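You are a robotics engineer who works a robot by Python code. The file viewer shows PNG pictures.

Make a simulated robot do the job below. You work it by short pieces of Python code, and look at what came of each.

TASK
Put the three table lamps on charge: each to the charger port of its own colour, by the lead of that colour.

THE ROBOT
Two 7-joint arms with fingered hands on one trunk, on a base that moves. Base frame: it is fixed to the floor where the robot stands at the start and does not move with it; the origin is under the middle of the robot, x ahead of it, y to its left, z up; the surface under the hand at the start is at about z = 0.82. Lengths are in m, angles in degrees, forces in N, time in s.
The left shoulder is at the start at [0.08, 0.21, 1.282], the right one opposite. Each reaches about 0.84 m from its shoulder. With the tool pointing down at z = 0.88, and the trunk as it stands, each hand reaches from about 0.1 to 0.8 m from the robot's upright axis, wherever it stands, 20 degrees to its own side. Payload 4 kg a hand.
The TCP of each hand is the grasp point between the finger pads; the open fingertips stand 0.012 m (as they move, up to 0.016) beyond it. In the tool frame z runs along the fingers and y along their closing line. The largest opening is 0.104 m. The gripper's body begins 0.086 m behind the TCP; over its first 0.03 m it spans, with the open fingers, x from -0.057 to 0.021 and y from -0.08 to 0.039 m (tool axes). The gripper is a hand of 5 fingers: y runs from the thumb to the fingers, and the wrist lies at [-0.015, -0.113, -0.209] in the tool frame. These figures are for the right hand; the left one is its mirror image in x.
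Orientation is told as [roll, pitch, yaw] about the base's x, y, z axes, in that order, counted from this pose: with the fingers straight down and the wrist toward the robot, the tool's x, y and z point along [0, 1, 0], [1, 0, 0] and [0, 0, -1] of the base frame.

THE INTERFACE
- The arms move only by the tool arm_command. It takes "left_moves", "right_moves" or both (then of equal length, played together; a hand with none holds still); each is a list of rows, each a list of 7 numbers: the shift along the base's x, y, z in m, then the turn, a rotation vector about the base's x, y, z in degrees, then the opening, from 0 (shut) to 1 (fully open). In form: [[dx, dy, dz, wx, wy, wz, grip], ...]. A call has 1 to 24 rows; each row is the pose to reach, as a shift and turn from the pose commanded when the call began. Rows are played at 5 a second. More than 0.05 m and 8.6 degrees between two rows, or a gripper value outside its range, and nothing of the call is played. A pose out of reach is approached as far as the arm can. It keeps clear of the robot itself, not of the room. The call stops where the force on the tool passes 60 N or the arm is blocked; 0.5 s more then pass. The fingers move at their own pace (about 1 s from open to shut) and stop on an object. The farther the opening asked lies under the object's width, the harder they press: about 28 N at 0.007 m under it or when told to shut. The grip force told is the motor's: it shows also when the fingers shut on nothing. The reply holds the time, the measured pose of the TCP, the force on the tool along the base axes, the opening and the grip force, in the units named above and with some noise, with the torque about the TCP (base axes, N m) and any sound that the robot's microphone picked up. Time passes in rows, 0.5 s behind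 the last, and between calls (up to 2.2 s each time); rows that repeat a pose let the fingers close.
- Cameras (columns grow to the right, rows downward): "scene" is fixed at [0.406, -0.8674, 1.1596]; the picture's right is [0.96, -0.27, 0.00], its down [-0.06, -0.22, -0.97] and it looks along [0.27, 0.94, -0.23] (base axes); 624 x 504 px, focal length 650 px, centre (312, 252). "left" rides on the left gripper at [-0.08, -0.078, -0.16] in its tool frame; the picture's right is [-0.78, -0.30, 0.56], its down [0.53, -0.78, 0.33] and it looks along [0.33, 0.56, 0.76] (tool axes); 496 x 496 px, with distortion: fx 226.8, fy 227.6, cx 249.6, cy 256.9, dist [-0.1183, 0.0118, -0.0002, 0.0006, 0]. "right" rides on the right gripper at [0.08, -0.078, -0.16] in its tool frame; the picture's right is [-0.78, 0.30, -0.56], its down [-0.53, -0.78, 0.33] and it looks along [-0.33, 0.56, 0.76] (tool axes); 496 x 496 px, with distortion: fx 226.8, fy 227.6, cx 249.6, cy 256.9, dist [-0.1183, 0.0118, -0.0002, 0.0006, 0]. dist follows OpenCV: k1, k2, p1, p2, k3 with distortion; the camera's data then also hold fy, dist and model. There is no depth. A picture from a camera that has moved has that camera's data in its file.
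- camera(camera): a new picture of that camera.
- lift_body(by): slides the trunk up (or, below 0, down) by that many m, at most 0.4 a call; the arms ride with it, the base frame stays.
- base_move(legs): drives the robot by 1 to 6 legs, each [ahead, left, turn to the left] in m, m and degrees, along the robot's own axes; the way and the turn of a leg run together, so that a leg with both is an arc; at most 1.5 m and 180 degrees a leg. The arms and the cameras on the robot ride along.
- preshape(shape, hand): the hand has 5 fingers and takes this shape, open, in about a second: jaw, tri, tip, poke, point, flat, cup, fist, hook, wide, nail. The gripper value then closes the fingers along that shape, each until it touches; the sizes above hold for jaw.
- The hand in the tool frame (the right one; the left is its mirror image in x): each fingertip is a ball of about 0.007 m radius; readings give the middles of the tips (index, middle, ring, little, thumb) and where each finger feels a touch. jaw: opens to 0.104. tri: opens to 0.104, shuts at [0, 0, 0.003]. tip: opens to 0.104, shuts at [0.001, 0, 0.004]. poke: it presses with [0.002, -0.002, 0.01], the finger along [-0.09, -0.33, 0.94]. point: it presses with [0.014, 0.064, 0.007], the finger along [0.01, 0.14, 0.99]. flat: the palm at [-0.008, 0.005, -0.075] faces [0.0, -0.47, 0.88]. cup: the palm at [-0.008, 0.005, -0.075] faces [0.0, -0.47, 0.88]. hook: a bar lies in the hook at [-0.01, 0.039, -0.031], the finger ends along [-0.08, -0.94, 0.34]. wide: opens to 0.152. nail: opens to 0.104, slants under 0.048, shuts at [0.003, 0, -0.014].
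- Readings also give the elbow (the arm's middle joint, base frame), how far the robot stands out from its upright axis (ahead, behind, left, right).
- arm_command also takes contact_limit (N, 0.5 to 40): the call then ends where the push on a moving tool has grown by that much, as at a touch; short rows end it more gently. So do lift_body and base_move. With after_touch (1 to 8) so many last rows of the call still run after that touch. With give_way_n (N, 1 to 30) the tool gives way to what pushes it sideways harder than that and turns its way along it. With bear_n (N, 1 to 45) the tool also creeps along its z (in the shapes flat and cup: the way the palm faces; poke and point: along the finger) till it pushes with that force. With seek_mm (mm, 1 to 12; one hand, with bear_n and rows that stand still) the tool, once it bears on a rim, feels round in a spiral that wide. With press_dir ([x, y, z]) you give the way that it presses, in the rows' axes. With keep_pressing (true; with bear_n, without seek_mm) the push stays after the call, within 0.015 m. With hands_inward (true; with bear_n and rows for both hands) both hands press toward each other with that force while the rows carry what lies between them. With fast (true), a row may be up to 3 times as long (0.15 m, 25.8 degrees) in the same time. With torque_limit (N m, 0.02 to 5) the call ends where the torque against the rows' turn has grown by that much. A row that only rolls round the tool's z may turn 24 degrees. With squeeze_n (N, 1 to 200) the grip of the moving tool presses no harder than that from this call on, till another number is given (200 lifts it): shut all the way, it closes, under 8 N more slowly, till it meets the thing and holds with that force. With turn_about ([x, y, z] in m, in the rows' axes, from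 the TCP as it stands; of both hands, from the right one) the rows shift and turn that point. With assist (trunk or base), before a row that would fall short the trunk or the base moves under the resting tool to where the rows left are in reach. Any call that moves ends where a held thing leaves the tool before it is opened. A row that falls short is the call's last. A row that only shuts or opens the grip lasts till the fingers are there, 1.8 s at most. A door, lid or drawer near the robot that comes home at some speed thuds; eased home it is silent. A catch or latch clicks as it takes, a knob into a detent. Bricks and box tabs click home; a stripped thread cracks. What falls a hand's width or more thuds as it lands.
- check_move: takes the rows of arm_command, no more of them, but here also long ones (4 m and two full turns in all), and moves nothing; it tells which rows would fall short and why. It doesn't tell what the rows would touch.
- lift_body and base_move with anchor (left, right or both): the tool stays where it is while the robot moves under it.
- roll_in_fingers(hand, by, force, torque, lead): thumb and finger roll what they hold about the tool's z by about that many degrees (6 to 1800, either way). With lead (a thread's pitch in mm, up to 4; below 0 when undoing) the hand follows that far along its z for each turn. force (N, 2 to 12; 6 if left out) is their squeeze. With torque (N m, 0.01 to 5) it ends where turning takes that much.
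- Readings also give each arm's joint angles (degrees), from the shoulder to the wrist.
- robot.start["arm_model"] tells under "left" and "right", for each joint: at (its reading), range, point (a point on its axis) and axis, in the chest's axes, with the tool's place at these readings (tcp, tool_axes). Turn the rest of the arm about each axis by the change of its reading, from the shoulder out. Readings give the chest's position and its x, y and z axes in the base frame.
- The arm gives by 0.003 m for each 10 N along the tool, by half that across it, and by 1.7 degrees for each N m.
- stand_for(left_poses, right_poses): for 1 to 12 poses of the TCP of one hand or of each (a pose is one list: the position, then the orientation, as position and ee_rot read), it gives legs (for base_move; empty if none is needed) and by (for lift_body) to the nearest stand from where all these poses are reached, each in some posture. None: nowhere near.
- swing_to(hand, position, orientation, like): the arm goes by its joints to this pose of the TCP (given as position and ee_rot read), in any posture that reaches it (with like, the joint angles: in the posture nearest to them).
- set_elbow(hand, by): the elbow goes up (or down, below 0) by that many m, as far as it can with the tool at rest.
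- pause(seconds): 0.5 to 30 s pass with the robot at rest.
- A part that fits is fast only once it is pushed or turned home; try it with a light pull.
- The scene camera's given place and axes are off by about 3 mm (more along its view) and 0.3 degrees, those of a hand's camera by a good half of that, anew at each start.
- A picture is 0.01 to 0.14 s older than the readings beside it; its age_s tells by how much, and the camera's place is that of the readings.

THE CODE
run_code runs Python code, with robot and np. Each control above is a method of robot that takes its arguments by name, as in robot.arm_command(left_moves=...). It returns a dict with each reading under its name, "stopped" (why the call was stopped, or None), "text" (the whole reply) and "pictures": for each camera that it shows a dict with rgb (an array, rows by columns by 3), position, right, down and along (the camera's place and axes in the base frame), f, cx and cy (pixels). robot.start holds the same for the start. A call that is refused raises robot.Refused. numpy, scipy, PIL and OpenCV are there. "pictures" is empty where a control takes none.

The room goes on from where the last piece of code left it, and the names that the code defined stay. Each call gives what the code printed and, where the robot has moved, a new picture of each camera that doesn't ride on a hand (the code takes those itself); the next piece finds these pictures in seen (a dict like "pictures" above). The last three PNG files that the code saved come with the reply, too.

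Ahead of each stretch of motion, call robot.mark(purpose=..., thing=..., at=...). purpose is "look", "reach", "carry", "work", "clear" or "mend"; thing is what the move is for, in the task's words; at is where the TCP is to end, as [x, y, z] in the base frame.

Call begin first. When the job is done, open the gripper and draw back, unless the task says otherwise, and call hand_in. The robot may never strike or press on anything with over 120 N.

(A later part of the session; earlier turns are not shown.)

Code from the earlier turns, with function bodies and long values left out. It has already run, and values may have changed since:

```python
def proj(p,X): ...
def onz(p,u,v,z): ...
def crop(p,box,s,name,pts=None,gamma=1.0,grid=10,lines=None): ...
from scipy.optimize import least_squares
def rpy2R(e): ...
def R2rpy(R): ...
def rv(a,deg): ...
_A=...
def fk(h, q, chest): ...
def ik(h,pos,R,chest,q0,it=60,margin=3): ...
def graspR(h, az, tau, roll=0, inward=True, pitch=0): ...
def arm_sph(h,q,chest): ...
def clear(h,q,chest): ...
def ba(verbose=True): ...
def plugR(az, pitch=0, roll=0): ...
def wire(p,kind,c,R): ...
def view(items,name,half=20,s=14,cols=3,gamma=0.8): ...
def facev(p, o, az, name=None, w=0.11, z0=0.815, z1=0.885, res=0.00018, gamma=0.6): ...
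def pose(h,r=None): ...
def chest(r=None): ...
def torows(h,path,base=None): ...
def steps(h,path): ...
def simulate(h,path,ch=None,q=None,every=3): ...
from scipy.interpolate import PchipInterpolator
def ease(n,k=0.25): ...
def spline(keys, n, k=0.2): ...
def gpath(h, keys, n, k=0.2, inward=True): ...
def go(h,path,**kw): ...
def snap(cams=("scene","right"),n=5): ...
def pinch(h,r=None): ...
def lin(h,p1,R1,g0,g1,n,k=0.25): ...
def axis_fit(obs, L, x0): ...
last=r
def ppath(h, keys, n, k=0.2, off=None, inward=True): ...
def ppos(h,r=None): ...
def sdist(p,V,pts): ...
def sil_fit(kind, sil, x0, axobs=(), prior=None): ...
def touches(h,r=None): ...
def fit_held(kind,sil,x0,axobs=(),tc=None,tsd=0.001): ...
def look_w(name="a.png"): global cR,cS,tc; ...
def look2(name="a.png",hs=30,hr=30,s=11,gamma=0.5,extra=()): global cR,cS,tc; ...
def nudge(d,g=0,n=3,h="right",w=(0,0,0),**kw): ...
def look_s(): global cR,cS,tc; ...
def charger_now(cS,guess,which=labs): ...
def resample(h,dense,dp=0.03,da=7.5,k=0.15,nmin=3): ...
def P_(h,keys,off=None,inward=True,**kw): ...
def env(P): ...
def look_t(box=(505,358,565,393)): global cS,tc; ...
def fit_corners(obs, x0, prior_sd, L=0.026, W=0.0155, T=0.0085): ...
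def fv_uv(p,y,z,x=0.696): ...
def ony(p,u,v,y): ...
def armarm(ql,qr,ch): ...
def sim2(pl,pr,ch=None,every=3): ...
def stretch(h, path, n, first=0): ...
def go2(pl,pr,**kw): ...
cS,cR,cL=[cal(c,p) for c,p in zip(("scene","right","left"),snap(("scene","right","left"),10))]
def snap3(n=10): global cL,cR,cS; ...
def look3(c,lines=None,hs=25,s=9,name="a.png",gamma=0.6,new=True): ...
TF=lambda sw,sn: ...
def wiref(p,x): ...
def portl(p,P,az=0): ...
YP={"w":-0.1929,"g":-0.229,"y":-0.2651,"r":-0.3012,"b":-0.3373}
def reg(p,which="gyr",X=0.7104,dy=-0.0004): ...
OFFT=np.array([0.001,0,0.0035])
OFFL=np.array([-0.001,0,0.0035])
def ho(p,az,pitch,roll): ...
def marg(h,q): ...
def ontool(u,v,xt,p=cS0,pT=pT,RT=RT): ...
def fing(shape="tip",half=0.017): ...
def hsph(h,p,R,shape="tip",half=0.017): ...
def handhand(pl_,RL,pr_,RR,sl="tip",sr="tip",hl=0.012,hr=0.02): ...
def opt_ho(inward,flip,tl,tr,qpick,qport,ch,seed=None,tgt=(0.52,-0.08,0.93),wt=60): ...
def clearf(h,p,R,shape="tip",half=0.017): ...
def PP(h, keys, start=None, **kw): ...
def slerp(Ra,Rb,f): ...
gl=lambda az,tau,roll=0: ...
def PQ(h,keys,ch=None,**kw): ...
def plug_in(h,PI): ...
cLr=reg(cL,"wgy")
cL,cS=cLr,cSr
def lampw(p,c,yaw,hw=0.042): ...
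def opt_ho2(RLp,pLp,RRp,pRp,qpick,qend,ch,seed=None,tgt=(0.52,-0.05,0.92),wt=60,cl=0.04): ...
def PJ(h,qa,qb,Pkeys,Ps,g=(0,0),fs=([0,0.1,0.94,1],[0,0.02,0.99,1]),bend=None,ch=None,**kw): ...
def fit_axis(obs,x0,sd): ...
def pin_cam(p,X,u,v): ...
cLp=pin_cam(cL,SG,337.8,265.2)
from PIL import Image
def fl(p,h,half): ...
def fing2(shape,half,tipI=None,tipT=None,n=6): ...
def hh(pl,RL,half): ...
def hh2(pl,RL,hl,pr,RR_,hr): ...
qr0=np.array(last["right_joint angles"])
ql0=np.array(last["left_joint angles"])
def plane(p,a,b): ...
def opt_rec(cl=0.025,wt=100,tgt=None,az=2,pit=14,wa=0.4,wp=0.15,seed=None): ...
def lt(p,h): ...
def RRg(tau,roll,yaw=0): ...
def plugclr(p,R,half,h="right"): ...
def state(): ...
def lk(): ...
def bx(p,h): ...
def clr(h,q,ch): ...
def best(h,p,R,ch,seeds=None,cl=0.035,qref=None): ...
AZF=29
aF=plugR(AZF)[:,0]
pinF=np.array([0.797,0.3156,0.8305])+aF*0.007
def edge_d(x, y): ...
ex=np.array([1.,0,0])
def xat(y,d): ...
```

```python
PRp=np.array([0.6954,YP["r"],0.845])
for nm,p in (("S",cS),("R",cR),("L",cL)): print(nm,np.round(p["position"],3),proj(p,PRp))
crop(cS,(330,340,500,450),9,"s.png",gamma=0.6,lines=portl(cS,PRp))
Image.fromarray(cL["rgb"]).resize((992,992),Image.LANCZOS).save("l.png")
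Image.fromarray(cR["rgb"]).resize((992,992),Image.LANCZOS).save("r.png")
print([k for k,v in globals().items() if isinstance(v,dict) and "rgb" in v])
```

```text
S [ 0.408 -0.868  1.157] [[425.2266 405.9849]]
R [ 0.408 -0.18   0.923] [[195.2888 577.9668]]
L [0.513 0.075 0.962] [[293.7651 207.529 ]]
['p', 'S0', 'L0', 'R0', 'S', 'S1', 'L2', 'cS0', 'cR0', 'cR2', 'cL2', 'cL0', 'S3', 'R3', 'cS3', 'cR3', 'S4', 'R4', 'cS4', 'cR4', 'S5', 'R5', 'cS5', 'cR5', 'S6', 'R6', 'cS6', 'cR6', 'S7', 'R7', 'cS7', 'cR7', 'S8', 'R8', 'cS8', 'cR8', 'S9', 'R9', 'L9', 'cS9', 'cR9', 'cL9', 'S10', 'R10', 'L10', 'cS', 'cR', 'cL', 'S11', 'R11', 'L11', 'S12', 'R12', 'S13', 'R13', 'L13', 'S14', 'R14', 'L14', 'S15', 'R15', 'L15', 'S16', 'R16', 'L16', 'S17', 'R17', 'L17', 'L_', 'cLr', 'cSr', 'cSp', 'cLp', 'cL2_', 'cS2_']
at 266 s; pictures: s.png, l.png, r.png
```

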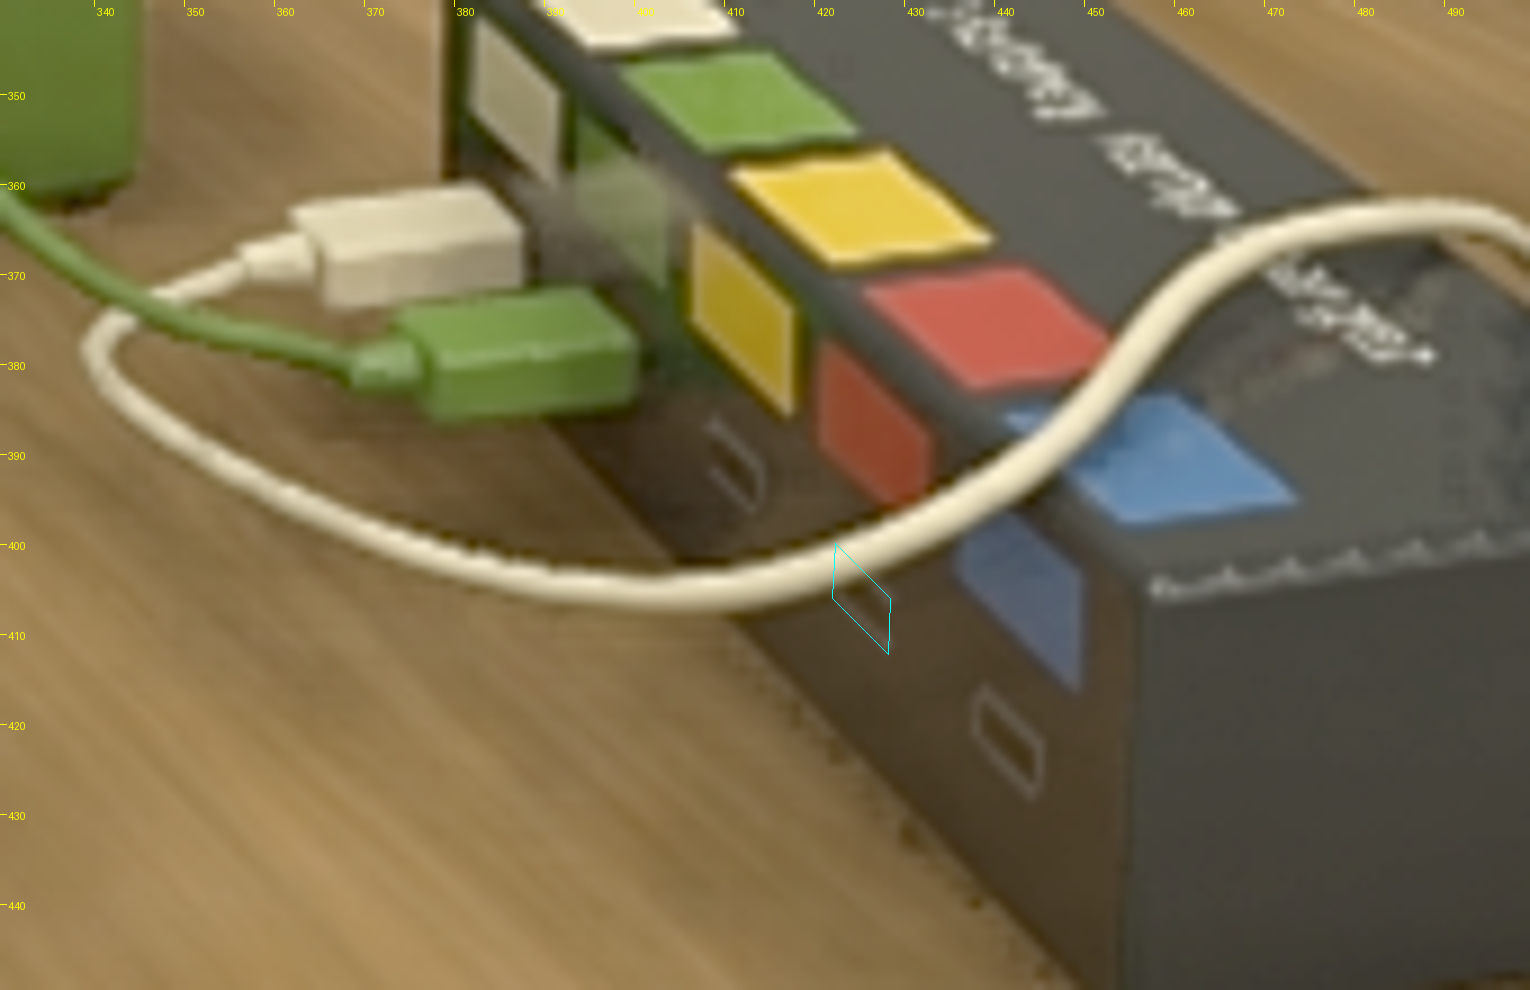

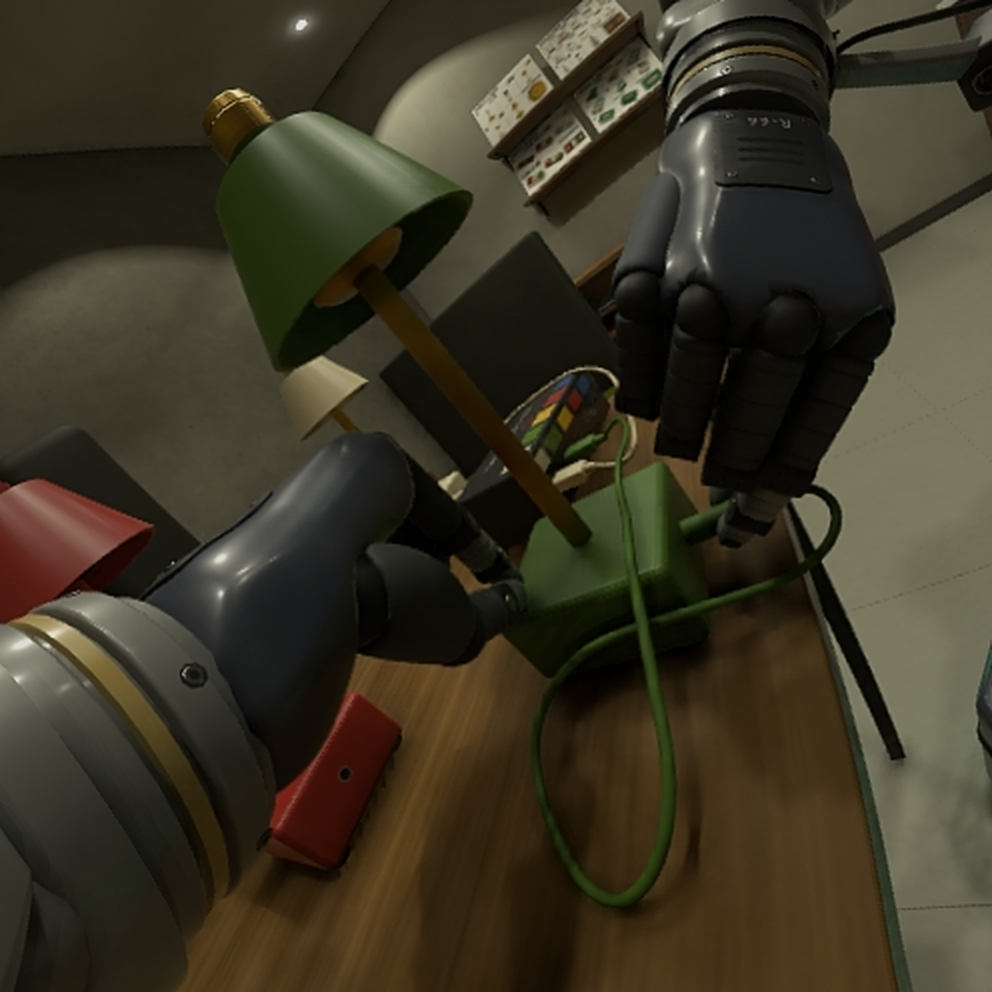

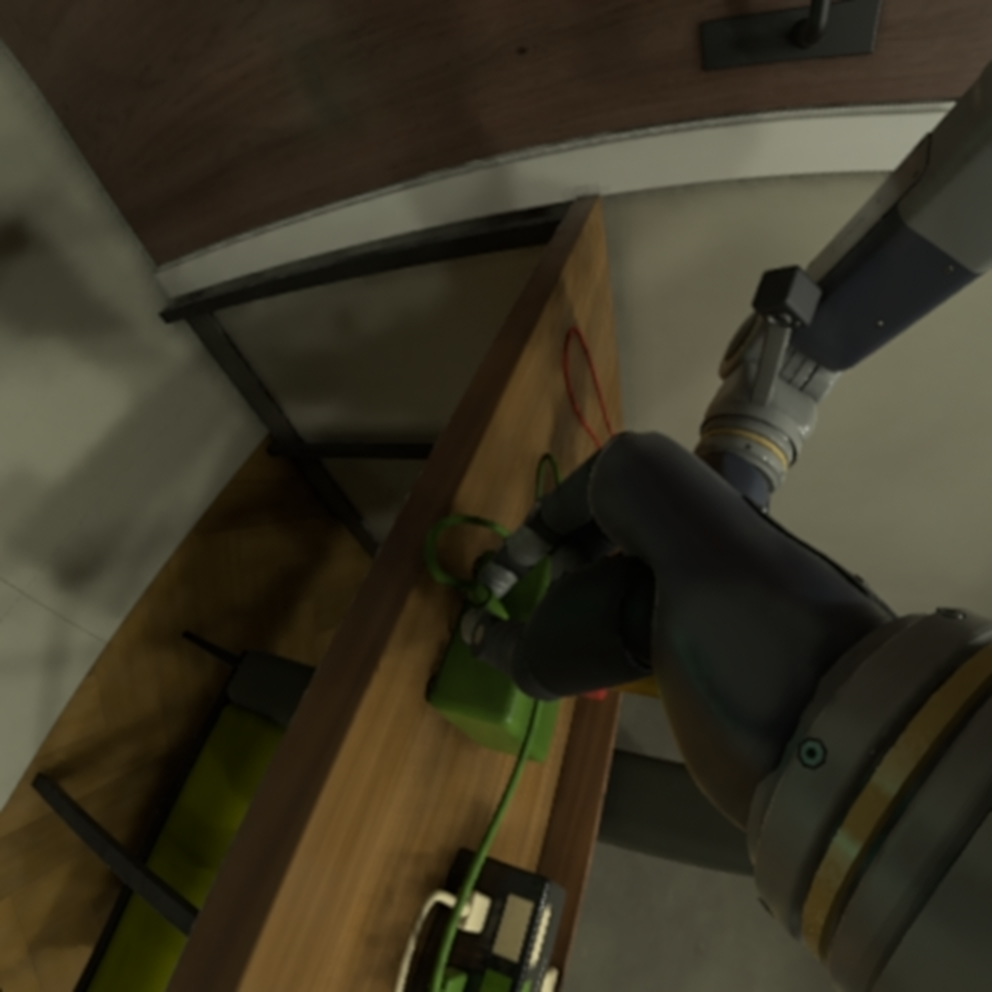

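```python
for nm in ("cLr","cLp","cL2_"): print(nm,np.round(globals()[nm]["position"],3),proj(globals()[nm],PRp))
pts=[(339.5,378),(348,388),(362,395.5),(380,402),(400,405.5),(412,404.5),(425,401),(438,394),(447,387),(455,377),(465,368.5),(480,364)]
def epi(p,uv,z0=0.82,z1=0.90):
    return proj(p,[onz(cS,*uv,z) for z in np.arange(z0,z1+1e-6,0.01)])
p=cLp; u,v=proj(p,PRp)[0].round().astype(int)
L=[epi(p,uv) for uv in pts]
crop(p,(int(u-90),int(v-70),int(u+90),int(v+90)),7,"a.png",gamma=0.6,lines=L+portl(p,PRp),pts=np.concatenate(L))
```

```text
cLr [ 0.725 -0.328  1.063] [[353.868  348.8206]]
cLp [0.51  0.076 0.96 ] [[290.4706 206.029 ]]
cL2_ [0.514 0.073 0.968] [[293.2537 210.4438]]
at 266 s; pictures: a.png
```

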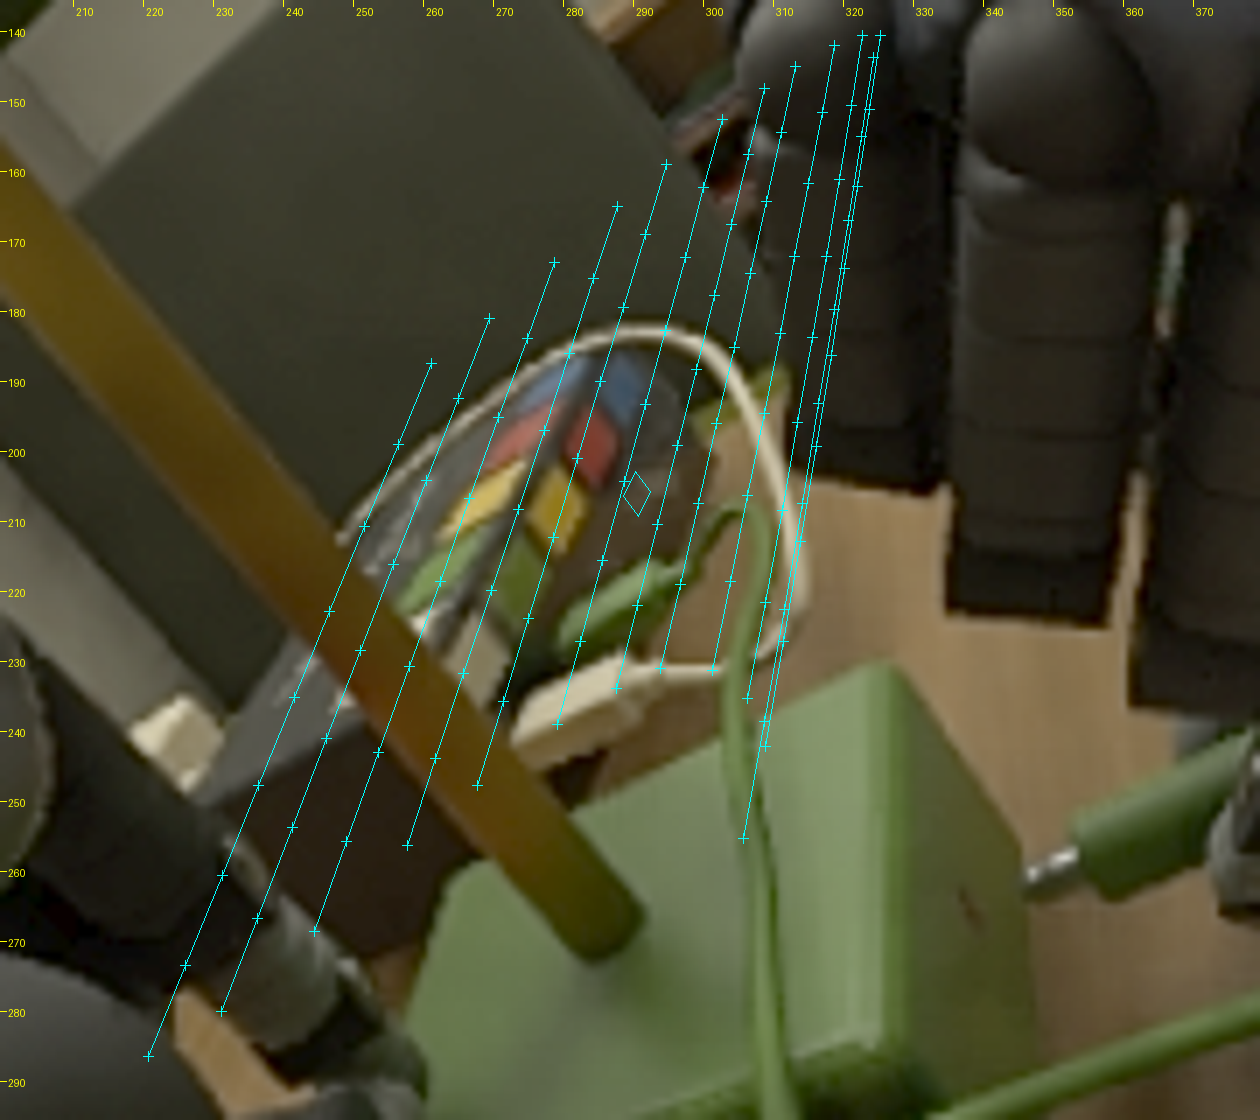

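```python
zs=[0.837,0.837,0.84,0.85,0.857,0.863,0.87,0.876,0.88,0.886,0.888,0.888]
WC=np.array([onz(cS,*uv,z) for uv,z in zip(pts,zs)]); print(WC.round(3))
p=cLr; u,v=proj(p,PRp)[0].round().astype(int)
crop(p,(int(u-120),int(v-90),int(u+120),int(v+120)),5,"a.png",gamma=0.6,lines=portl(p,PRp),pts=proj(p,WC))
```

```text
[[ 0.637 -0.193  0.837]
 [ 0.638 -0.222  0.837]
 [ 0.644 -0.25   0.84 ]
 [ 0.649 -0.289  0.85 ]
 [ 0.66  -0.315  0.857]
 [ 0.668 -0.327  0.863]
 [ 0.677 -0.337  0.87 ]
 [ 0.69  -0.338  0.876]
 [ 0.702 -0.333  0.88 ]
 [ 0.714 -0.326  0.886]
 [ 0.732 -0.314  0.888]
 [ 0.753 -0.308  0.888]]
at 266 s; pictures: a.png
```

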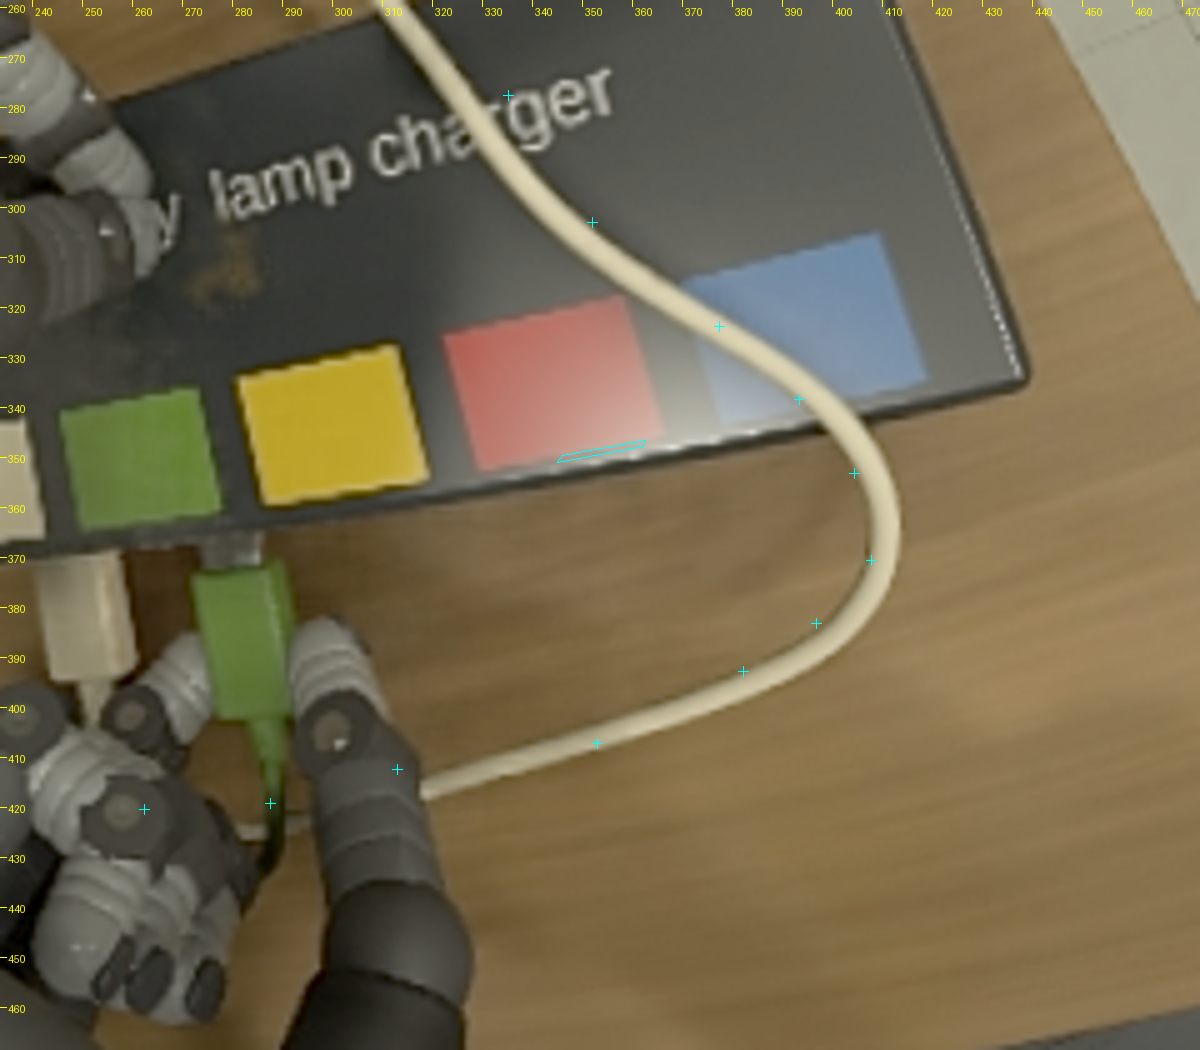

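```python
SRd=np.array([0.7606,0.0347,0.845]); RRd=plugR(8); aRd=RRd[:,0]
def rep(h,p,R,ch_,seeds,nm):
    b=best(h,p,R,ch_,seeds=seeds,cl=0.03)
    print("  ",nm,[(round(c),q.round().tolist(),round(clr(h,q,ch_)[0],3),clr(h,q,ch_)[1:]) for c,q in b[:2]],clearf(h,p,R,"tip",0.012)); return b[0][1] if b else None
sR=[[-12,4,-42,80,-18,-34,-26],[0,30,-50,70,40,-70,-60],[10,40,-20,60,0,-70,0]]
sL=[[26,36,-28,35,88,-88,-115],[0,47,-12,40,-33,-82,129],[0,40,-20,50,20,-70,0]]
Q={}
for ch_ in ((0.208,-0.315,1.34,18),(0.225,-0.23,1.34,15),(0.235,-0.25,1.34,15),(0.235,-0.21,1.34,8)):
    print("stand",ch_,edge_d(*ch_[:2]).round(3))
    R=graspR("right",0,33); q1=rep("right",PRp-ex*0.024-R@OFFT,R,ch_,sR,"port")
    R=graspR("left",104,0,11); q2=rep("left",np.array([0.757,-0.255,0.888]),R,ch_,sL,"charger")
    R=graspR("left",8,35); q3=rep("left",SRd-aRd*0.026-R@OFFL,R,ch_,sL,"lamp ins")
    R=graspR("right",-10,0,30); q4=rep("right",np.array([0.825,0.012,0.871])-R@OFFT,R,ch_,sR,"lamp hold")
    if q1 is not None and q2 is not None: print("   arm-arm",armarm(q2,q1,ch_))
    Q[ch_]=(q1,q2,q3,q4)
```

```text
stand (0.208, -0.315, 1.34, 18) 0.358
   port [(1, [6.0, -9.0, -6.0, 92.0, 35.0, -48.0, -100.0], 0.032, ('charger', 'hand'))] (0.016, 'charger', 'thumb0')
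   charger [(2, [-23.0, 48.0, -38.0, 42.0, 8.0, -66.0, 49.0], 0.048, ('charger', 'hand'))] (-0.002, 'charger', 'index0')
   lamp ins [(0, [25.0, 38.0, -34.0, 40.0, 72.0, -61.0, -136.0], 0.039, ('base_g', 'hand'))] (0.016, 'table', 'index0')
   lamp hold [] (-0.006, 'base_r', 'thumb0')
   arm-arm (0.043, 'hand', 'hand')
stand (0.225, -0.23, 1.34, 15) 0.331
   port [(1, [10.0, -13.0, 4.0, 95.0, 45.0, -58.0, -117.0], 0.032, ('charger', 'hand'))] (0.016, 'charger', 'thumb0')
   charger [(2, [-31.0, 51.0, -41.0, 38.0, 8.0, -68.0, 60.0], 0.038, ('lamp_g', 'fore'))] (-0.002, 'charger', 'index0')
   lamp ins [(0, [27.0, 24.0, -35.0, 60.0, 61.0, -59.0, -124.0], 0.039, ('base_g', 'hand'))] (0.016, 'table', 'index0')
   lamp hold [] (-0.006, 'base_r', 'thumb0')
   arm-arm (0.043, 'hand', 'hand')
stand (0.235, -0.25, 1.34, 15) 0.324
   port [(0, [25.0, -15.0, -11.0, 96.0, 42.0, -57.0, -117.0], 0.032, ('charger', 'hand')), (1, [4.0, -15.0, 5.0, 96.0, 44.0, -54.0, -112.0], 0.032, ('charger', 'hand'))] (0.016, 'charger', 'thumb0')
   charger [(2, [-29.0, 45.0, -35.0, 46.0, 3.0, -71.0, 57.0], 0.039, ('lamp_g', 'fore'))] (-0.002, 'charger', 'index0')
   lamp ins [(0, [30.0, 23.0, -34.0, 60.0, 61.0, -61.0, -126.0], 0.039, ('base_g', 'hand')), (31, [-17.0, 72.0, 139.0, 60.0, -47.0, -69.0, 171.0], 0.039, ('base_g', 'hand'))] (0.016, 'table', 'index0')
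   lamp hold [] (-0.006, 'base_r', 'thumb0')
   arm-arm (0.043, 'hand', 'hand')
stand (0.235, -0.21, 1.34, 8) 0.319
   port [(1, [9.0, -10.0, 1.0, 93.0, 45.0, -60.0, -118.0], 0.032, ('charger', 'hand'))] (0.016, 'charger', 'thumb0')
   charger [(2, [-31.0, 43.0, -25.0, 48.0, -5.0, -73.0, 59.0], 0.03, ('lamp_g', 'fore'))] (-0.002, 'charger', 'index0')
   lamp ins [(0, [34.0, 15.0, -29.0, 70.0, 54.0, -62.0, -124.0], 0.039, ('base_g', 'hand')), (21, [-18.0, 72.0, 139.0, 70.0, -40.0, -72.0, 167.0], 0.039, ('base_g', 'hand'))] (0.016, 'table', 'index0')
   lamp hold [] (-0.006, 'base_r', 'thumb0')
   arm-arm (0.043, 'hand', 'hand')
at 266 s; pictures: none, as the robot has not moved
```

```python
def opt_hold(h,P,ch_,seed,maxtilt=48,cl=0.025,qother=None):
    rng=_A[h]["rng"]; off=OFFT if h=="right" else OFFL
    def fclr(p,R):
        C,r,nm=hsph(h,p,R,"tip",0.006); D=env(C); m=np.array([not n.endswith("0") or n[:3] in("mid","rin","lit") for n in nm])
        return min(float((d-r)[m].min()) for k,d in D.items() if k not in("base_r","table")), float((D["base_r"]-r)[m].min())
    def res(q):
        p,R,_,_=fk(h,q,ch_); tilt=np.degrees(np.arccos(-R[2,2])); f=fclr(p,R)
        C,r,nm=arm_sph(h,q,ch_); D=env(C); c=min(float((d-r).min()) for k,d in D.items() if k!="base_r")
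        o=[0.5*max(0,tilt-maxtilt),600*max(0,cl-c),600*max(0,cl-0.005-f[0]),600*max(0,0.003-f[1])]
        if qother is not None: o.append(400*max(0,0.03-armarm(*((qother,q) if h=="right" else (q,qother)),ch_)[0]))
        return np.r_[(P-p-R@off)*3000,o,0.5*np.maximum(0,15-np.minimum(q-rng[:,0],rng[:,1]-q)),0.01*(q-seed),0.02*tilt]
    s=least_squares(res,np.array(seed,float),x_scale=10,max_nfev=60); q=s.x; p,R,pts_,_=fk(h,q,ch_)
    print("  ",round(s.cost,1),q.round(),"z",R[:,2].round(2),"y",R[:,1].round(2),"err",np.abs(s.fun[:3]).max().round(1),clear(h,q,ch_),np.round(fclr(p,R),3),"elbow",pts_[3].round(2)); return q
for ch_ in ((0.225,-0.23,1.34,15),(0.235,-0.25,1.34,15),(0.235,-0.21,1.34,8)):
    print(ch_)
    for P in ([0.785,0.012,0.871],[0.822,0.016,0.871]):
        for seed in ([20,50,-30,40,20,-50,-20],[20,50,-30,40,20,-50,-100]):
            opt_hold("right",np.array(P),ch_,seed,qother=Q[ch_][2])
```

```text
(0.225, -0.23, 1.34, 15)
   0.7 [-15.  30. -10.  43.  46. -24.  14.] z [-0.15  0.73 -0.67] y [ 0.99  0.17 -0.03] err 0.0 (0.025, 'lamp_g', 'hand') [0.02  0.009] elbow [ 0.47 -0.35  1.07]
   7.9 [-15.  39.   8.  23.  82. -40. -55.] z [-0.25  0.73 -0.64] y [0.85 0.48 0.22] err 0.7 (0.024, 'lamp_g', 'hand') [0.014 0.009] elbow [ 0.5  -0.32  1.09]
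   0.3 [-14.  41. -18.  33.  43. -23. -10.] z [-0.02  0.43 -0.9 ] y [0.83 0.51 0.22] err 0.0 (0.025, 'lamp_r', 'hand') [0.025 0.014] elbow [ 0.52 -0.33  1.1 ]
   0.4 [-15.  50.  -1.  17.  59. -35. -53.] z [-0.12  0.38 -0.92] y [0.64 0.73 0.22] err 0.0 (0.025, 'lamp_r', 'hand') [0.021 0.015] elbow [ 0.54 -0.3   1.13]
(0.235, -0.25, 1.34, 15)
   954.1 [-15.  46. -53.  40.  22. -35. -31.] z [ 0.54 -0.11 -0.83] y [ 0.01  0.99 -0.12] err 5.8 (-0.023, 'lamp_g', 'wrist') [-0.023  0.006] elbow [ 0.55 -0.34  1.13]
   7.3 [-18.  39.   8.  23.  83. -37. -53.] z [-0.25  0.73 -0.64] y [0.86 0.47 0.2 ] err 0.6 (0.024, 'charger', 'wrist') [0.015 0.009] elbow [ 0.51 -0.34  1.09]
   0.3 [-14.  43. -25.  31.  45. -21.  -7.] z [-0.03  0.42 -0.91] y [0.82 0.53 0.22] err 0.0 (0.025, 'lamp_r', 'hand') [0.025 0.014] elbow [ 0.53 -0.35  1.11]
   0.5 [-18.  49.  -1.  17.  64. -32. -57.] z [-0.09  0.41 -0.91] y [0.64 0.72 0.27] err 0.0 (0.025, 'lamp_g', 'hand') [0.021 0.014] elbow [ 0.54 -0.32  1.13]
(0.235, -0.21, 1.34, 8)
   443.1 [-19.  47. -40.  37.  30. -38. -15.] z [ 0.16 -0.03 -0.99] y [0.46 0.89 0.04] err 0.8 (-0.011, 'lamp_r', 'hand') [-0.011  0.014] elbow [ 0.53 -0.32  1.12]
   781.2 [  -7.   45.  -96.   45.  -34.  -41. -185.] z [ 0.3   0.74 -0.6 ] y [ 0.95 -0.29  0.12] err 6.4 (-0.019, 'lamp_g', 'hand') [-0.019  0.007] elbow [ 0.55 -0.37  1.13]
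   475.8 [-18.  42. -40.  37.  20. -18. -29.] z [ 0.53  0.04 -0.85] y [0.23 0.95 0.19] err 2.3 (-0.013, 'lamp_g', 'wrist') [-0.011  0.015] elbow [ 0.51 -0.34  1.11]
   524.6 [-16.  34. -39.  31. -24.  15. -51.] z [ 0.92  0.33 -0.21] y [-0.38  0.9  -0.23] err 1.7 (-0.003, 'base_r', 'hand') [-0.001 -0.004] elbow [ 0.49 -0.35  1.08]
at 266 s; pictures: none, as the robot has not moved
```

```python
chB=(0.228,-0.24,1.34,15); chA=(0.222,0.02,1.34,-20)
TL=-9
RLp=rv(ex,-90)@graspR("left",0,TL,0,False); pLp=np.array([0.008,0,0])-RLp@OFFL
RRp=graspR("right",0,35); pRp=np.array([-0.007,0,0])-RRp@OFFT
qpick=np.array([25,52,-3,15,-27,-91,118.]); qport=np.array([0,-5,-30,92,10,-45,-50.])
HO=[]
for seed in (np.r_[[10,10,-20,90,0,-60,60],[-10,5,-40,90,-20,-40,-20]],np.r_[[10,10,-20,90,-40,-60,120],[0,20,-40,90,20,-60,-40]],np.r_[[20,20,-20,80,-80,-50,120],[-15,0,-45,90,-40,-40,0]]):
    HO.append(opt_ho2(RLp,pLp,RRp,pRp,qpick,qport,chB,seed=seed.astype(float),tgt=(0.51,-0.07,0.93),wt=80,cl=0.04))
```

```text
20 [ 21.  -7.   2.  86.  56. -98.  65.] [ -9. -13. -35. 107.   6. -51. -78.] [ 0.523 -0.079  0.917] [26. -4. -7.] 0.0 (0.052, 'base_g', 'hand') (0.063, 'lamp_g', 'hand') (0.036, 'hand', 'hand')
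20 [ 21.  -7.   2.  86.  56. -98.  65.] [ -9. -13. -35. 107.   6. -51. -78.] [ 0.523 -0.079  0.917] [26. -4. -7.] 0.0 (0.052, 'base_g', 'hand') (0.063, 'lamp_g', 'hand') (0.036, 'hand', 'hand')
20 [ 21.  -7.   1.  86.  56. -98.  65.] [ -9. -14. -35. 107.   5. -50. -78.] [ 0.523 -0.079  0.917] [26. -5. -6.] 0.0 (0.051, 'base_g', 'hand') (0.063, 'lamp_g', 'hand') (0.036, 'hand', 'hand')
at 266 s; pictures: none, as the robot has not moved
```

```python
qlH,qrH,cH,RpH=HO[0]
ch=chest(); pL,RL=pose("left"); pR,RR=pose("right"); ql0=np.array(last["left_joint angles"]); qr0=np.array(last["right_joint angles"])
def tow(p,R,chf,cht):
    Rz=rv(np.array([0,0,1.]),cht[3]-chf[3]); return Rz@(p-np.array(chf[:3]))+np.array(cht[:3]),Rz@R
pRH=cH+RpH@pRp; RRH=RpH@RRp; pRpre=pRH-RRH[:,2]*0.04
pRt,RRt=tow(pRpre,RRH,chB,ch); print("right travel",pRt.round(3),np.round(R2rpy(RRt)))
qT=np.array([22,18,-8,72,8,-88,50.]); pT,RT,_,_=fk("left",qT,ch); print("left travel",pT.round(3),np.round(R2rpy(RT)),fk("left",qT,chA)[0].round(3))
q1,_=ik("left",pL+[-0.002,0.012,0.022],RL,ch,ql0)
ss=np.linspace(0,1,301)[1:]
Pk=PchipInterpolator([0,0.1,0.25,0.5,1],np.array([pL,pL+[-0.001,0.004,0.018],pL+[-0.015,0.05,0.042],[0.565,0.075,0.95],pT]))(ss)
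F=PchipInterpolator([0,0.1,0.25,0.94,1],[0,0.005,0.1,0.985,1])(ss)
pl=resample("left",[(p,fk("left",ql0+(qT-ql0)*f,ch)[1],0.22*min(1,max(0,(s-0.3)/0.5))) for s,p,f in zip(ss,Pk,F)],dp=0.045,da=8.3,k=0.08)
print(len(pl),steps("left",pl))
pr=PP("right",[(0,pR,RR,0.2),(1,pR+[-0.006,0,0.022],RR,0.22),(2,pR+[-0.04,-0.02,0.065],slerp(RR,RRt,0.4),0.26),(3,pRt,RRt,0.28)],dp=0.012,da=4)
n=len(pl); pr=stretch("right",pr,min(n,16))+[pr[-1]]*(n-min(n,16))
qlT,qrT=sim2(pl,pr,every=2)
print([clearf("left",a[0],a[1],"tip",0.007+0.052*a[2]) for a in pl[:8]])
```

```text
right travel [ 0.463 -0.15   0.953] [-39.   6. 119.]
left travel [0.555 0.068 0.84 ] [-7. 40. 78.] [0.73  0.107 0.838]
24 [0.0251 8.5349]
right rows 18 max step [0.0111 1.8321]
0 True True [  27.   37.  -28.   34.   88.  -89. -112.] [-12.   4. -42.  80. -17. -34. -27.] [(0.027, 'lamp_g', 'hand'), (0.047, 'lamp_g', 'hand'), (0.065, 'hand', 'hand')]
2 True True [ 30.  42. -29.  34.  85. -93. -99.] [-12.   3. -42.  85. -17. -38. -29.] [(0.028, 'lamp_g', 'hand'), (0.039, 'lamp_g', 'hand'), (0.093, 'hand', 'hand')]
4 True True [ 34.  44. -32.  36.  81. -97. -83.] [-11.   1. -42.  90. -13. -41. -37.] [(0.054, 'lamp_g', 'hand'), (0.04, 'lamp_g', 'hand'), (0.123, 'hand', 'hand')]
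6 True True [ 39.  44. -34.  42.  76. -99. -67.] [-11.  -2. -41.  96.  -9. -44. -46.] [(0.078, 'lamp_g', 'hand'), (0.047, 'lamp_g', 'hand'), (0.149, 'hand', 'hand')]
8 True True [  42.   44.  -36.   47.   71. -101.  -51.] [-11.  -5. -40. 101.  -6. -47. -54.] [(0.095, 'lamp_g', 'hand'), (0.061, 'lamp_g', 'hand'), (0.175, 'hand', 'hand')]
10 True True [  43.   43.  -37.   52.   65. -100.  -33.] [-11.  -9. -38. 106.  -3. -50. -61.] [(0.103, 'lamp_g', 'hand'), (0.081, 'lamp_g', 'hand'), (0.201, 'upper', 'hand')]
12 True True [ 44.  41. -38.  57.  59. -99. -16.] [-12. -12. -37. 110.  -1. -53. -67.] [(0.112, 'lamp_g', 'hand'), (0.101, 'lamp_g', 'hand'), (0.196, 'upper', 'hand')]
14 True True [ 45.  39. -39.  62.  53. -98.  -0.] [-13. -15. -36. 114.   0. -55. -72.] [(0.11, 'table', 'hand'), (0.119, 'lamp_g', 'hand'), (0.19, 'upper', 'hand')]
16 True True [ 46.  36. -40.  67.  46. -98.  16.] [-13. -16. -35. 114.   1. -55. -73.] [(0.104, 'table', 'hand'), (0.122, 'lamp_g', 'hand'), (0.185, 'upper', 'hand')]
18 True True [ 47.  32. -41.  72.  37. -97.  32.] [-13. -16. -35. 114.   1. -55. -73.] [(0.095, 'table', 'hand'), (0.122, 'lamp_g', 'hand'), (0.175, 'fore', 'hand')]
20 True True [ 47.  27. -42.  75.  28. -95.  47.] [-13. -16. -35. 114.   1. -55. -73.] [(0.08, 'table', 'hand'), (0.122, 'lamp_g', 'hand'), (0.157, 'fore', 'hand')]
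22 True True [ 46.  23. -43.  74.  21. -88.  58.] [-13. -16. -35. 114.   1. -55. -73.] [(0.043, 'table', 'hand'), (0.122, 'lamp_g', 'hand'), (0.137, 'fore', 'hand')]
23 True True [ 46.  22. -43.  72.  20. -86.  59.] [-13. -16. -35. 114.   1. -55. -73.] [(0.03, 'table', 'hand'), (0.122, 'lamp_g', 'hand'), (0.133, 'fore', 'hand')]
worst [(0.019, 'lamp_g', 'hand', 1), (0.039, 'lamp_g', 'hand', 2), (0.065, 'hand', 'hand', 0)]
[(0.013, 'base_g', 'thumb0'), (0.022, 'lamp_g', 'mid0'), (0.032, 'lamp_g', 'index2'), (0.044, 'lamp_g', 'index2'), (0.053, 'lamp_g', 'index2'), (0.063, 'lamp_g', 'index2'), (0.073, 'lamp_g', 'index2'), (0.082, 'lamp_g', 'index2')]
at 266 s; pictures: none, as the robot has not moved
```

```python
pT=np.array([0.50,0.06,0.98]); RT=rpy2R([0,-18,42]); qT,ok=ik("left",pT,RT,ch,np.array([30,30,-25,65,40,-95,0.])); print(qT.round(),ok)
Pk=PchipInterpolator([0,0.12,0.32,0.62,1],np.array([pL,pL+[-0.001,0.004,0.018],pL+[-0.018,0.05,0.042],[0.565,0.055,0.955],pT]))(ss)
F=PchipInterpolator([0,0.12,0.32,0.94,1],[0,0.005,0.13,0.985,1])(ss)
pl=resample("left",[(p,fk("left",ql0+(qT-ql0)*f,ch)[1],0.22*min(1,max(0,(s-0.35)/0.5))) for s,p,f in zip(ss,Pk,F)],dp=0.035,da=8.3,k=0.1)
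print(len(pl),steps("left",pl))
pr=PP("right",[(0,pR,RR,0.2),(1,pR+[-0.006,0,0.022],RR,0.22),(2,pR+[-0.04,-0.02,0.065],slerp(RR,RRt,0.4),0.26),(3,pRt,RRt,0.28)],dp=0.012,da=4)
n=len(pl); pr=stretch("right",pr,n)
qlT,qrT=sim2(pl,pr,every=3)
def leg_to(b0,b1):
    th=np.radians(b1[2]-b0[2]); c,s=np.cos(np.radians(b0[2])),np.sin(np.radians(b0[2])); d=np.array([[c,s],[-s,c]])@(np.array(b1[:2])-b0[:2])
    V=np.array([[np.sin(th),-(1-np.cos(th))],[1-np.cos(th),np.sin(th)]])/th if abs(th)>1e-6 else np.eye(2)
    return [*map(float,np.linalg.solve(V,d)),float(b1[2]-b0[2])]
def drive_sim(b0,leg,ql,qr,z=1.34):
    for f in np.linspace(0.001,1,7):
        th=np.radians(leg[2]*f); V=np.array([[np.sin(th),-(1-np.cos(th))],[1-np.cos(th),np.sin(th)]])/th
        c,s=np.cos(np.radians(b0[2])),np.sin(np.radians(b0[2])); xy=np.array(b0[:2])+np.array([[c,-s],[s,c]])@V@(np.array(leg[:2])*f); c_=(*xy,z,b0[2]+leg[2]*f)
        print(np.round(c_,3),edge_d(*xy).round(3),fk("left",ql,c_)[0].round(3),clear("left",ql,c_),clear("right",qr,c_))
b0=last["robot x, y, heading"]; leg=leg_to(b0,(0.224,0.02,-20)); print(leg); drive_sim(b0,leg,qlT,qrT)
print(robot.check_move(left_moves=torows("left",pl),right_moves=torows("right",pr))["text"])
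```

```text
[ 41. -29. -27. 123. -20. -42.   8.] True
20 [0.0223 8.0199]
right rows 18 max step [0.0111 1.8321]
0 True True [  27.   37.  -28.   33.   88.  -89. -113.] [-12.   4. -42.  80. -17. -34. -27.] [(0.026, 'lamp_g', 'hand'), (0.048, 'lamp_g', 'hand'), (0.063, 'hand', 'hand')]
3 True True [ 35.  38. -32.  47.  78. -91. -90.] [-12.   3. -42.  85. -16. -39. -29.] [(0.026, 'lamp_g', 'hand'), (0.039, 'lamp_g', 'hand'), (0.092, 'hand', 'hand')]
6 True True [ 43.  32. -36.  68.  63. -90. -64.] [-11.  -0. -41.  92. -12. -42. -40.] [(0.041, 'lamp_g', 'hand'), (0.041, 'lamp_g', 'hand'), (0.112, 'hand', 'hand')]
9 True True [ 50.  23. -38.  89.  44. -89. -42.] [-11.  -4. -40.  98.  -7. -46. -50.] [(0.056, 'lamp_g', 'hand'), (0.054, 'lamp_g', 'hand'), (0.129, 'hand', 'hand')]
12 True True [ 53.   8. -39. 105.  23. -82. -27.] [-11.  -8. -39. 104.  -4. -49. -59.] [(0.069, 'lamp_g', 'hand'), (0.075, 'lamp_g', 'hand'), (0.099, 'hand', 'hand')]
15 True True [ 54. -10. -39. 117.   2. -67. -15.] [-12. -12. -37. 110.  -1. -52. -66.] [(0.086, 'lamp_g', 'hand'), (0.099, 'lamp_g', 'hand'), (0.073, 'hand', 'hand')]
18 True True [ 55. -30. -36. 122. -15. -43.  -4.] [-13. -15. -35. 114.   1. -55. -72.] [(0.105, 'lamp_g', 'hand'), (0.12, 'lamp_g', 'hand'), (0.054, 'hand', 'hand')]
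19 True True [ 55. -33. -35. 123. -15. -40.  -4.] [-13. -16. -35. 114.   1. -55. -73.] [(0.111, 'lamp_g', 'hand'), (0.122, 'lamp_g', 'hand'), (0.052, 'hand', 'hand')]
worst [(0.018, 'lamp_g', 'hand', 1), (0.039, 'lamp_g', 'hand', 3), (0.052, 'hand', 'hand', 19)]
[0.010230515974683423, 0.3418575522830925, -38.0]
[ 0.208 -0.315  1.34  17.962] 0.358 [0.5   0.058 0.978] (0.111, 'lamp_g', 'hand') (0.123, 'lamp_g', 'hand')
[ 0.195 -0.26   1.34  11.635] 0.364 [0.526 0.079 0.978] (0.101, 'lamp_g', 'hand') (0.111, 'lamp_g', 'hand')
[ 0.188 -0.203  1.34   5.308] 0.365 [0.555 0.097 0.978] (0.094, 'lamp_g', 'hand') (0.1, 'lamp_g', 'hand')
[ 0.188 -0.146  1.34  -1.019] 0.359 [0.585 0.112 0.978] (0.088, 'lamp_g', 'hand') (0.09, 'lamp_g', 'hand')
[ 0.194 -0.09   1.34  -7.346] 0.347 [0.617 0.123 0.978] (0.084, 'lamp_g', 'hand') (0.082, 'lamp_g', 'hand')
[  0.206  -0.034   1.34  -13.673] 0.329 [0.65  0.131 0.978] (0.083, 'lamp_g', 'hand') (0.077, 'lamp_g', 'hand')
[  0.224   0.02    1.34  -20.   ] 0.305 [0.684 0.135 0.978] (0.081, 'lamp_r', 'hand') (0.074, 'lamp_g', 'hand')
every row is in reach
left fingertips at the last pose, as now bent (base frame): [[0.507, 0.061, 0.97], [0.478, 0.049, 1.026], [0.465, 0.059, 1.034], [0.455, 0.065, 1.037], [0.5, 0.055, 0.971]]
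right fingertips at the last pose, as now bent (base frame): [[0.459, -0.141, 0.948], [0.433, -0.162, 1.003], [0.442, -0.157, 1.019], [0.446, -0.154, 1.031], [0.469, -0.159, 0.952]]
at 266 s; pictures: scene
```

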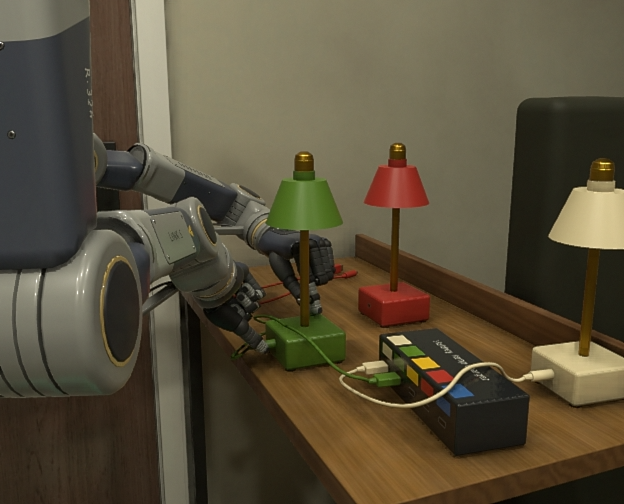

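```python
qm=ql0+0.5*(qpick-ql0); RT=fk("left",qm,ch)[1]; pT=np.array([0.505,0.085,0.955]); qT,ok=ik("left",pT,RT,ch,qm); print(qT.round(),ok,np.round(R2rpy(RT)),RT[:,2].round(2))
Pk=PchipInterpolator([0,0.12,0.32,0.62,1],np.array([pL,pL+[-0.001,0.004,0.018],pL+[-0.018,0.05,0.042],[0.57,0.062,0.945],pT]))(ss)
pl=resample("left",[(p,fk("left",ql0+(qm-ql0)*f,ch)[1],0.22*min(1,max(0,(s-0.35)/0.5))) for s,p,f in zip(ss,Pk,F)],dp=0.035,da=8.3,k=0.1)
print(len(pl),steps("left",pl))
pr=PP("right",[(0,pR,RR,0.2),(1,pR+[-0.006,0,0.022],RR,0.22),(2,pR+[-0.04,-0.02,0.065],slerp(RR,RRt,0.4),0.26),(3,pRt,RRt,0.28)],dp=0.012,da=4)
n=len(pl); pr=stretch("right",pr,n)
qlT,qrT=sim2(pl,pr,every=3)
drive_sim(b0,leg,qlT,qrT)
print([clearf("left",a[0],a[1],"tip",0.007+0.052*a[2]) for a in pl[:8]])
```

```text
[  48.   41.  -42.   61.   49. -112.   17.] True [-32.  57.  18.] [-0.51 -0.73 -0.46]
20 [0.0212 8.137 ]
right rows 18 max step [0.0111 1.8321]
0 True True [  27.   37.  -28.   33.   88.  -89. -113.] [-12.   4. -42.  80. -17. -34. -27.] [(0.027, 'lamp_g', 'hand'), (0.048, 'lamp_g', 'hand'), (0.064, 'hand', 'hand')]
3 True True [ 31.  42. -30.  35.  83. -94. -93.] [-12.   3. -42.  85. -16. -39. -29.] [(0.033, 'lamp_g', 'hand'), (0.039, 'lamp_g', 'hand'), (0.098, 'hand', 'hand')]
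6 True True [ 35.  44. -33.  38.  78. -97. -71.] [-11.  -0. -41.  92. -12. -42. -40.] [(0.058, 'lamp_g', 'hand'), (0.041, 'lamp_g', 'hand'), (0.131, 'hand', 'hand')]
9 True True [ 38.  45. -36.  42.  72. -99. -48.] [-11.  -4. -40.  98.  -7. -46. -50.] [(0.079, 'lamp_g', 'hand'), (0.054, 'lamp_g', 'hand'), (0.162, 'hand', 'hand')]
12 True True [  40.   45.  -38.   46.   65. -102.  -25.] [-11.  -8. -39. 104.  -4. -49. -59.] [(0.099, 'lamp_g', 'hand'), (0.075, 'lamp_g', 'hand'), (0.194, 'hand', 'hand')]
15 True True [  42.   45.  -40.   51.   58. -105.   -3.] [-12. -12. -37. 110.  -1. -52. -66.] [(0.108, 'table', 'hand'), (0.099, 'lamp_g', 'hand'), (0.202, 'upper', 'hand')]
18 True True [  47.   42.  -42.   58.   51. -111.   16.] [-13. -15. -35. 114.   1. -55. -72.] [(0.114, 'table', 'hand'), (0.12, 'lamp_g', 'hand'), (0.205, 'upper', 'hand')]
19 True True [  48.   41.  -43.   61.   50. -112.   18.] [-13. -16. -35. 114.   1. -55. -73.] [(0.115, 'table', 'hand'), (0.122, 'lamp_g', 'hand'), (0.206, 'upper', 'hand')]
worst [(0.018, 'lamp_g', 'hand', 1), (0.039, 'lamp_g', 'hand', 3), (0.064, 'hand', 'hand', 0)]
[ 0.208 -0.315  1.34  17.962] 0.358 [0.505 0.083 0.953] (0.113, 'table', 'hand') (0.123, 'lamp_g', 'hand')
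[ 0.195 -0.26   1.34  11.635] 0.364 [0.534 0.104 0.953] (0.111, 'wall', 'wrist') (0.111, 'lamp_g', 'hand')
[ 0.188 -0.203  1.34   5.308] 0.365 [0.565 0.121 0.953] (0.106, 'wall', 'wrist') (0.1, 'lamp_g', 'hand')
[ 0.188 -0.146  1.34  -1.019] 0.359 [0.598 0.134 0.953] (0.084, 'handle', 'upper') (0.09, 'lamp_g', 'hand')
[ 0.194 -0.09   1.34  -7.346] 0.347 [0.632 0.144 0.953] (0.065, 'handle', 'upper') (0.082, 'lamp_g', 'hand')
[  0.206  -0.034   1.34  -13.673] 0.329 [0.667 0.15  0.953] (0.058, 'wall', 'upper') (0.077, 'lamp_g', 'hand')
[  0.224   0.02    1.34  -20.   ] 0.305 [0.703 0.151 0.953] (0.042, 'wall', 'upper') (0.074, 'lamp_g', 'hand')
[(0.009, 'base_g', 'thumb0'), (0.017, 'lamp_g', 'mid0'), (0.027, 'lamp_g', 'index2'), (0.038, 'lamp_g', 'index2'), (0.045, 'lamp_g', 'index2'), (0.051, 'lamp_g', 'index2'), (0.057, 'lamp_g', 'index2'), (0.063, 'lamp_g', 'index2')]
at 266 s; pictures: none, as the robot has not moved
```

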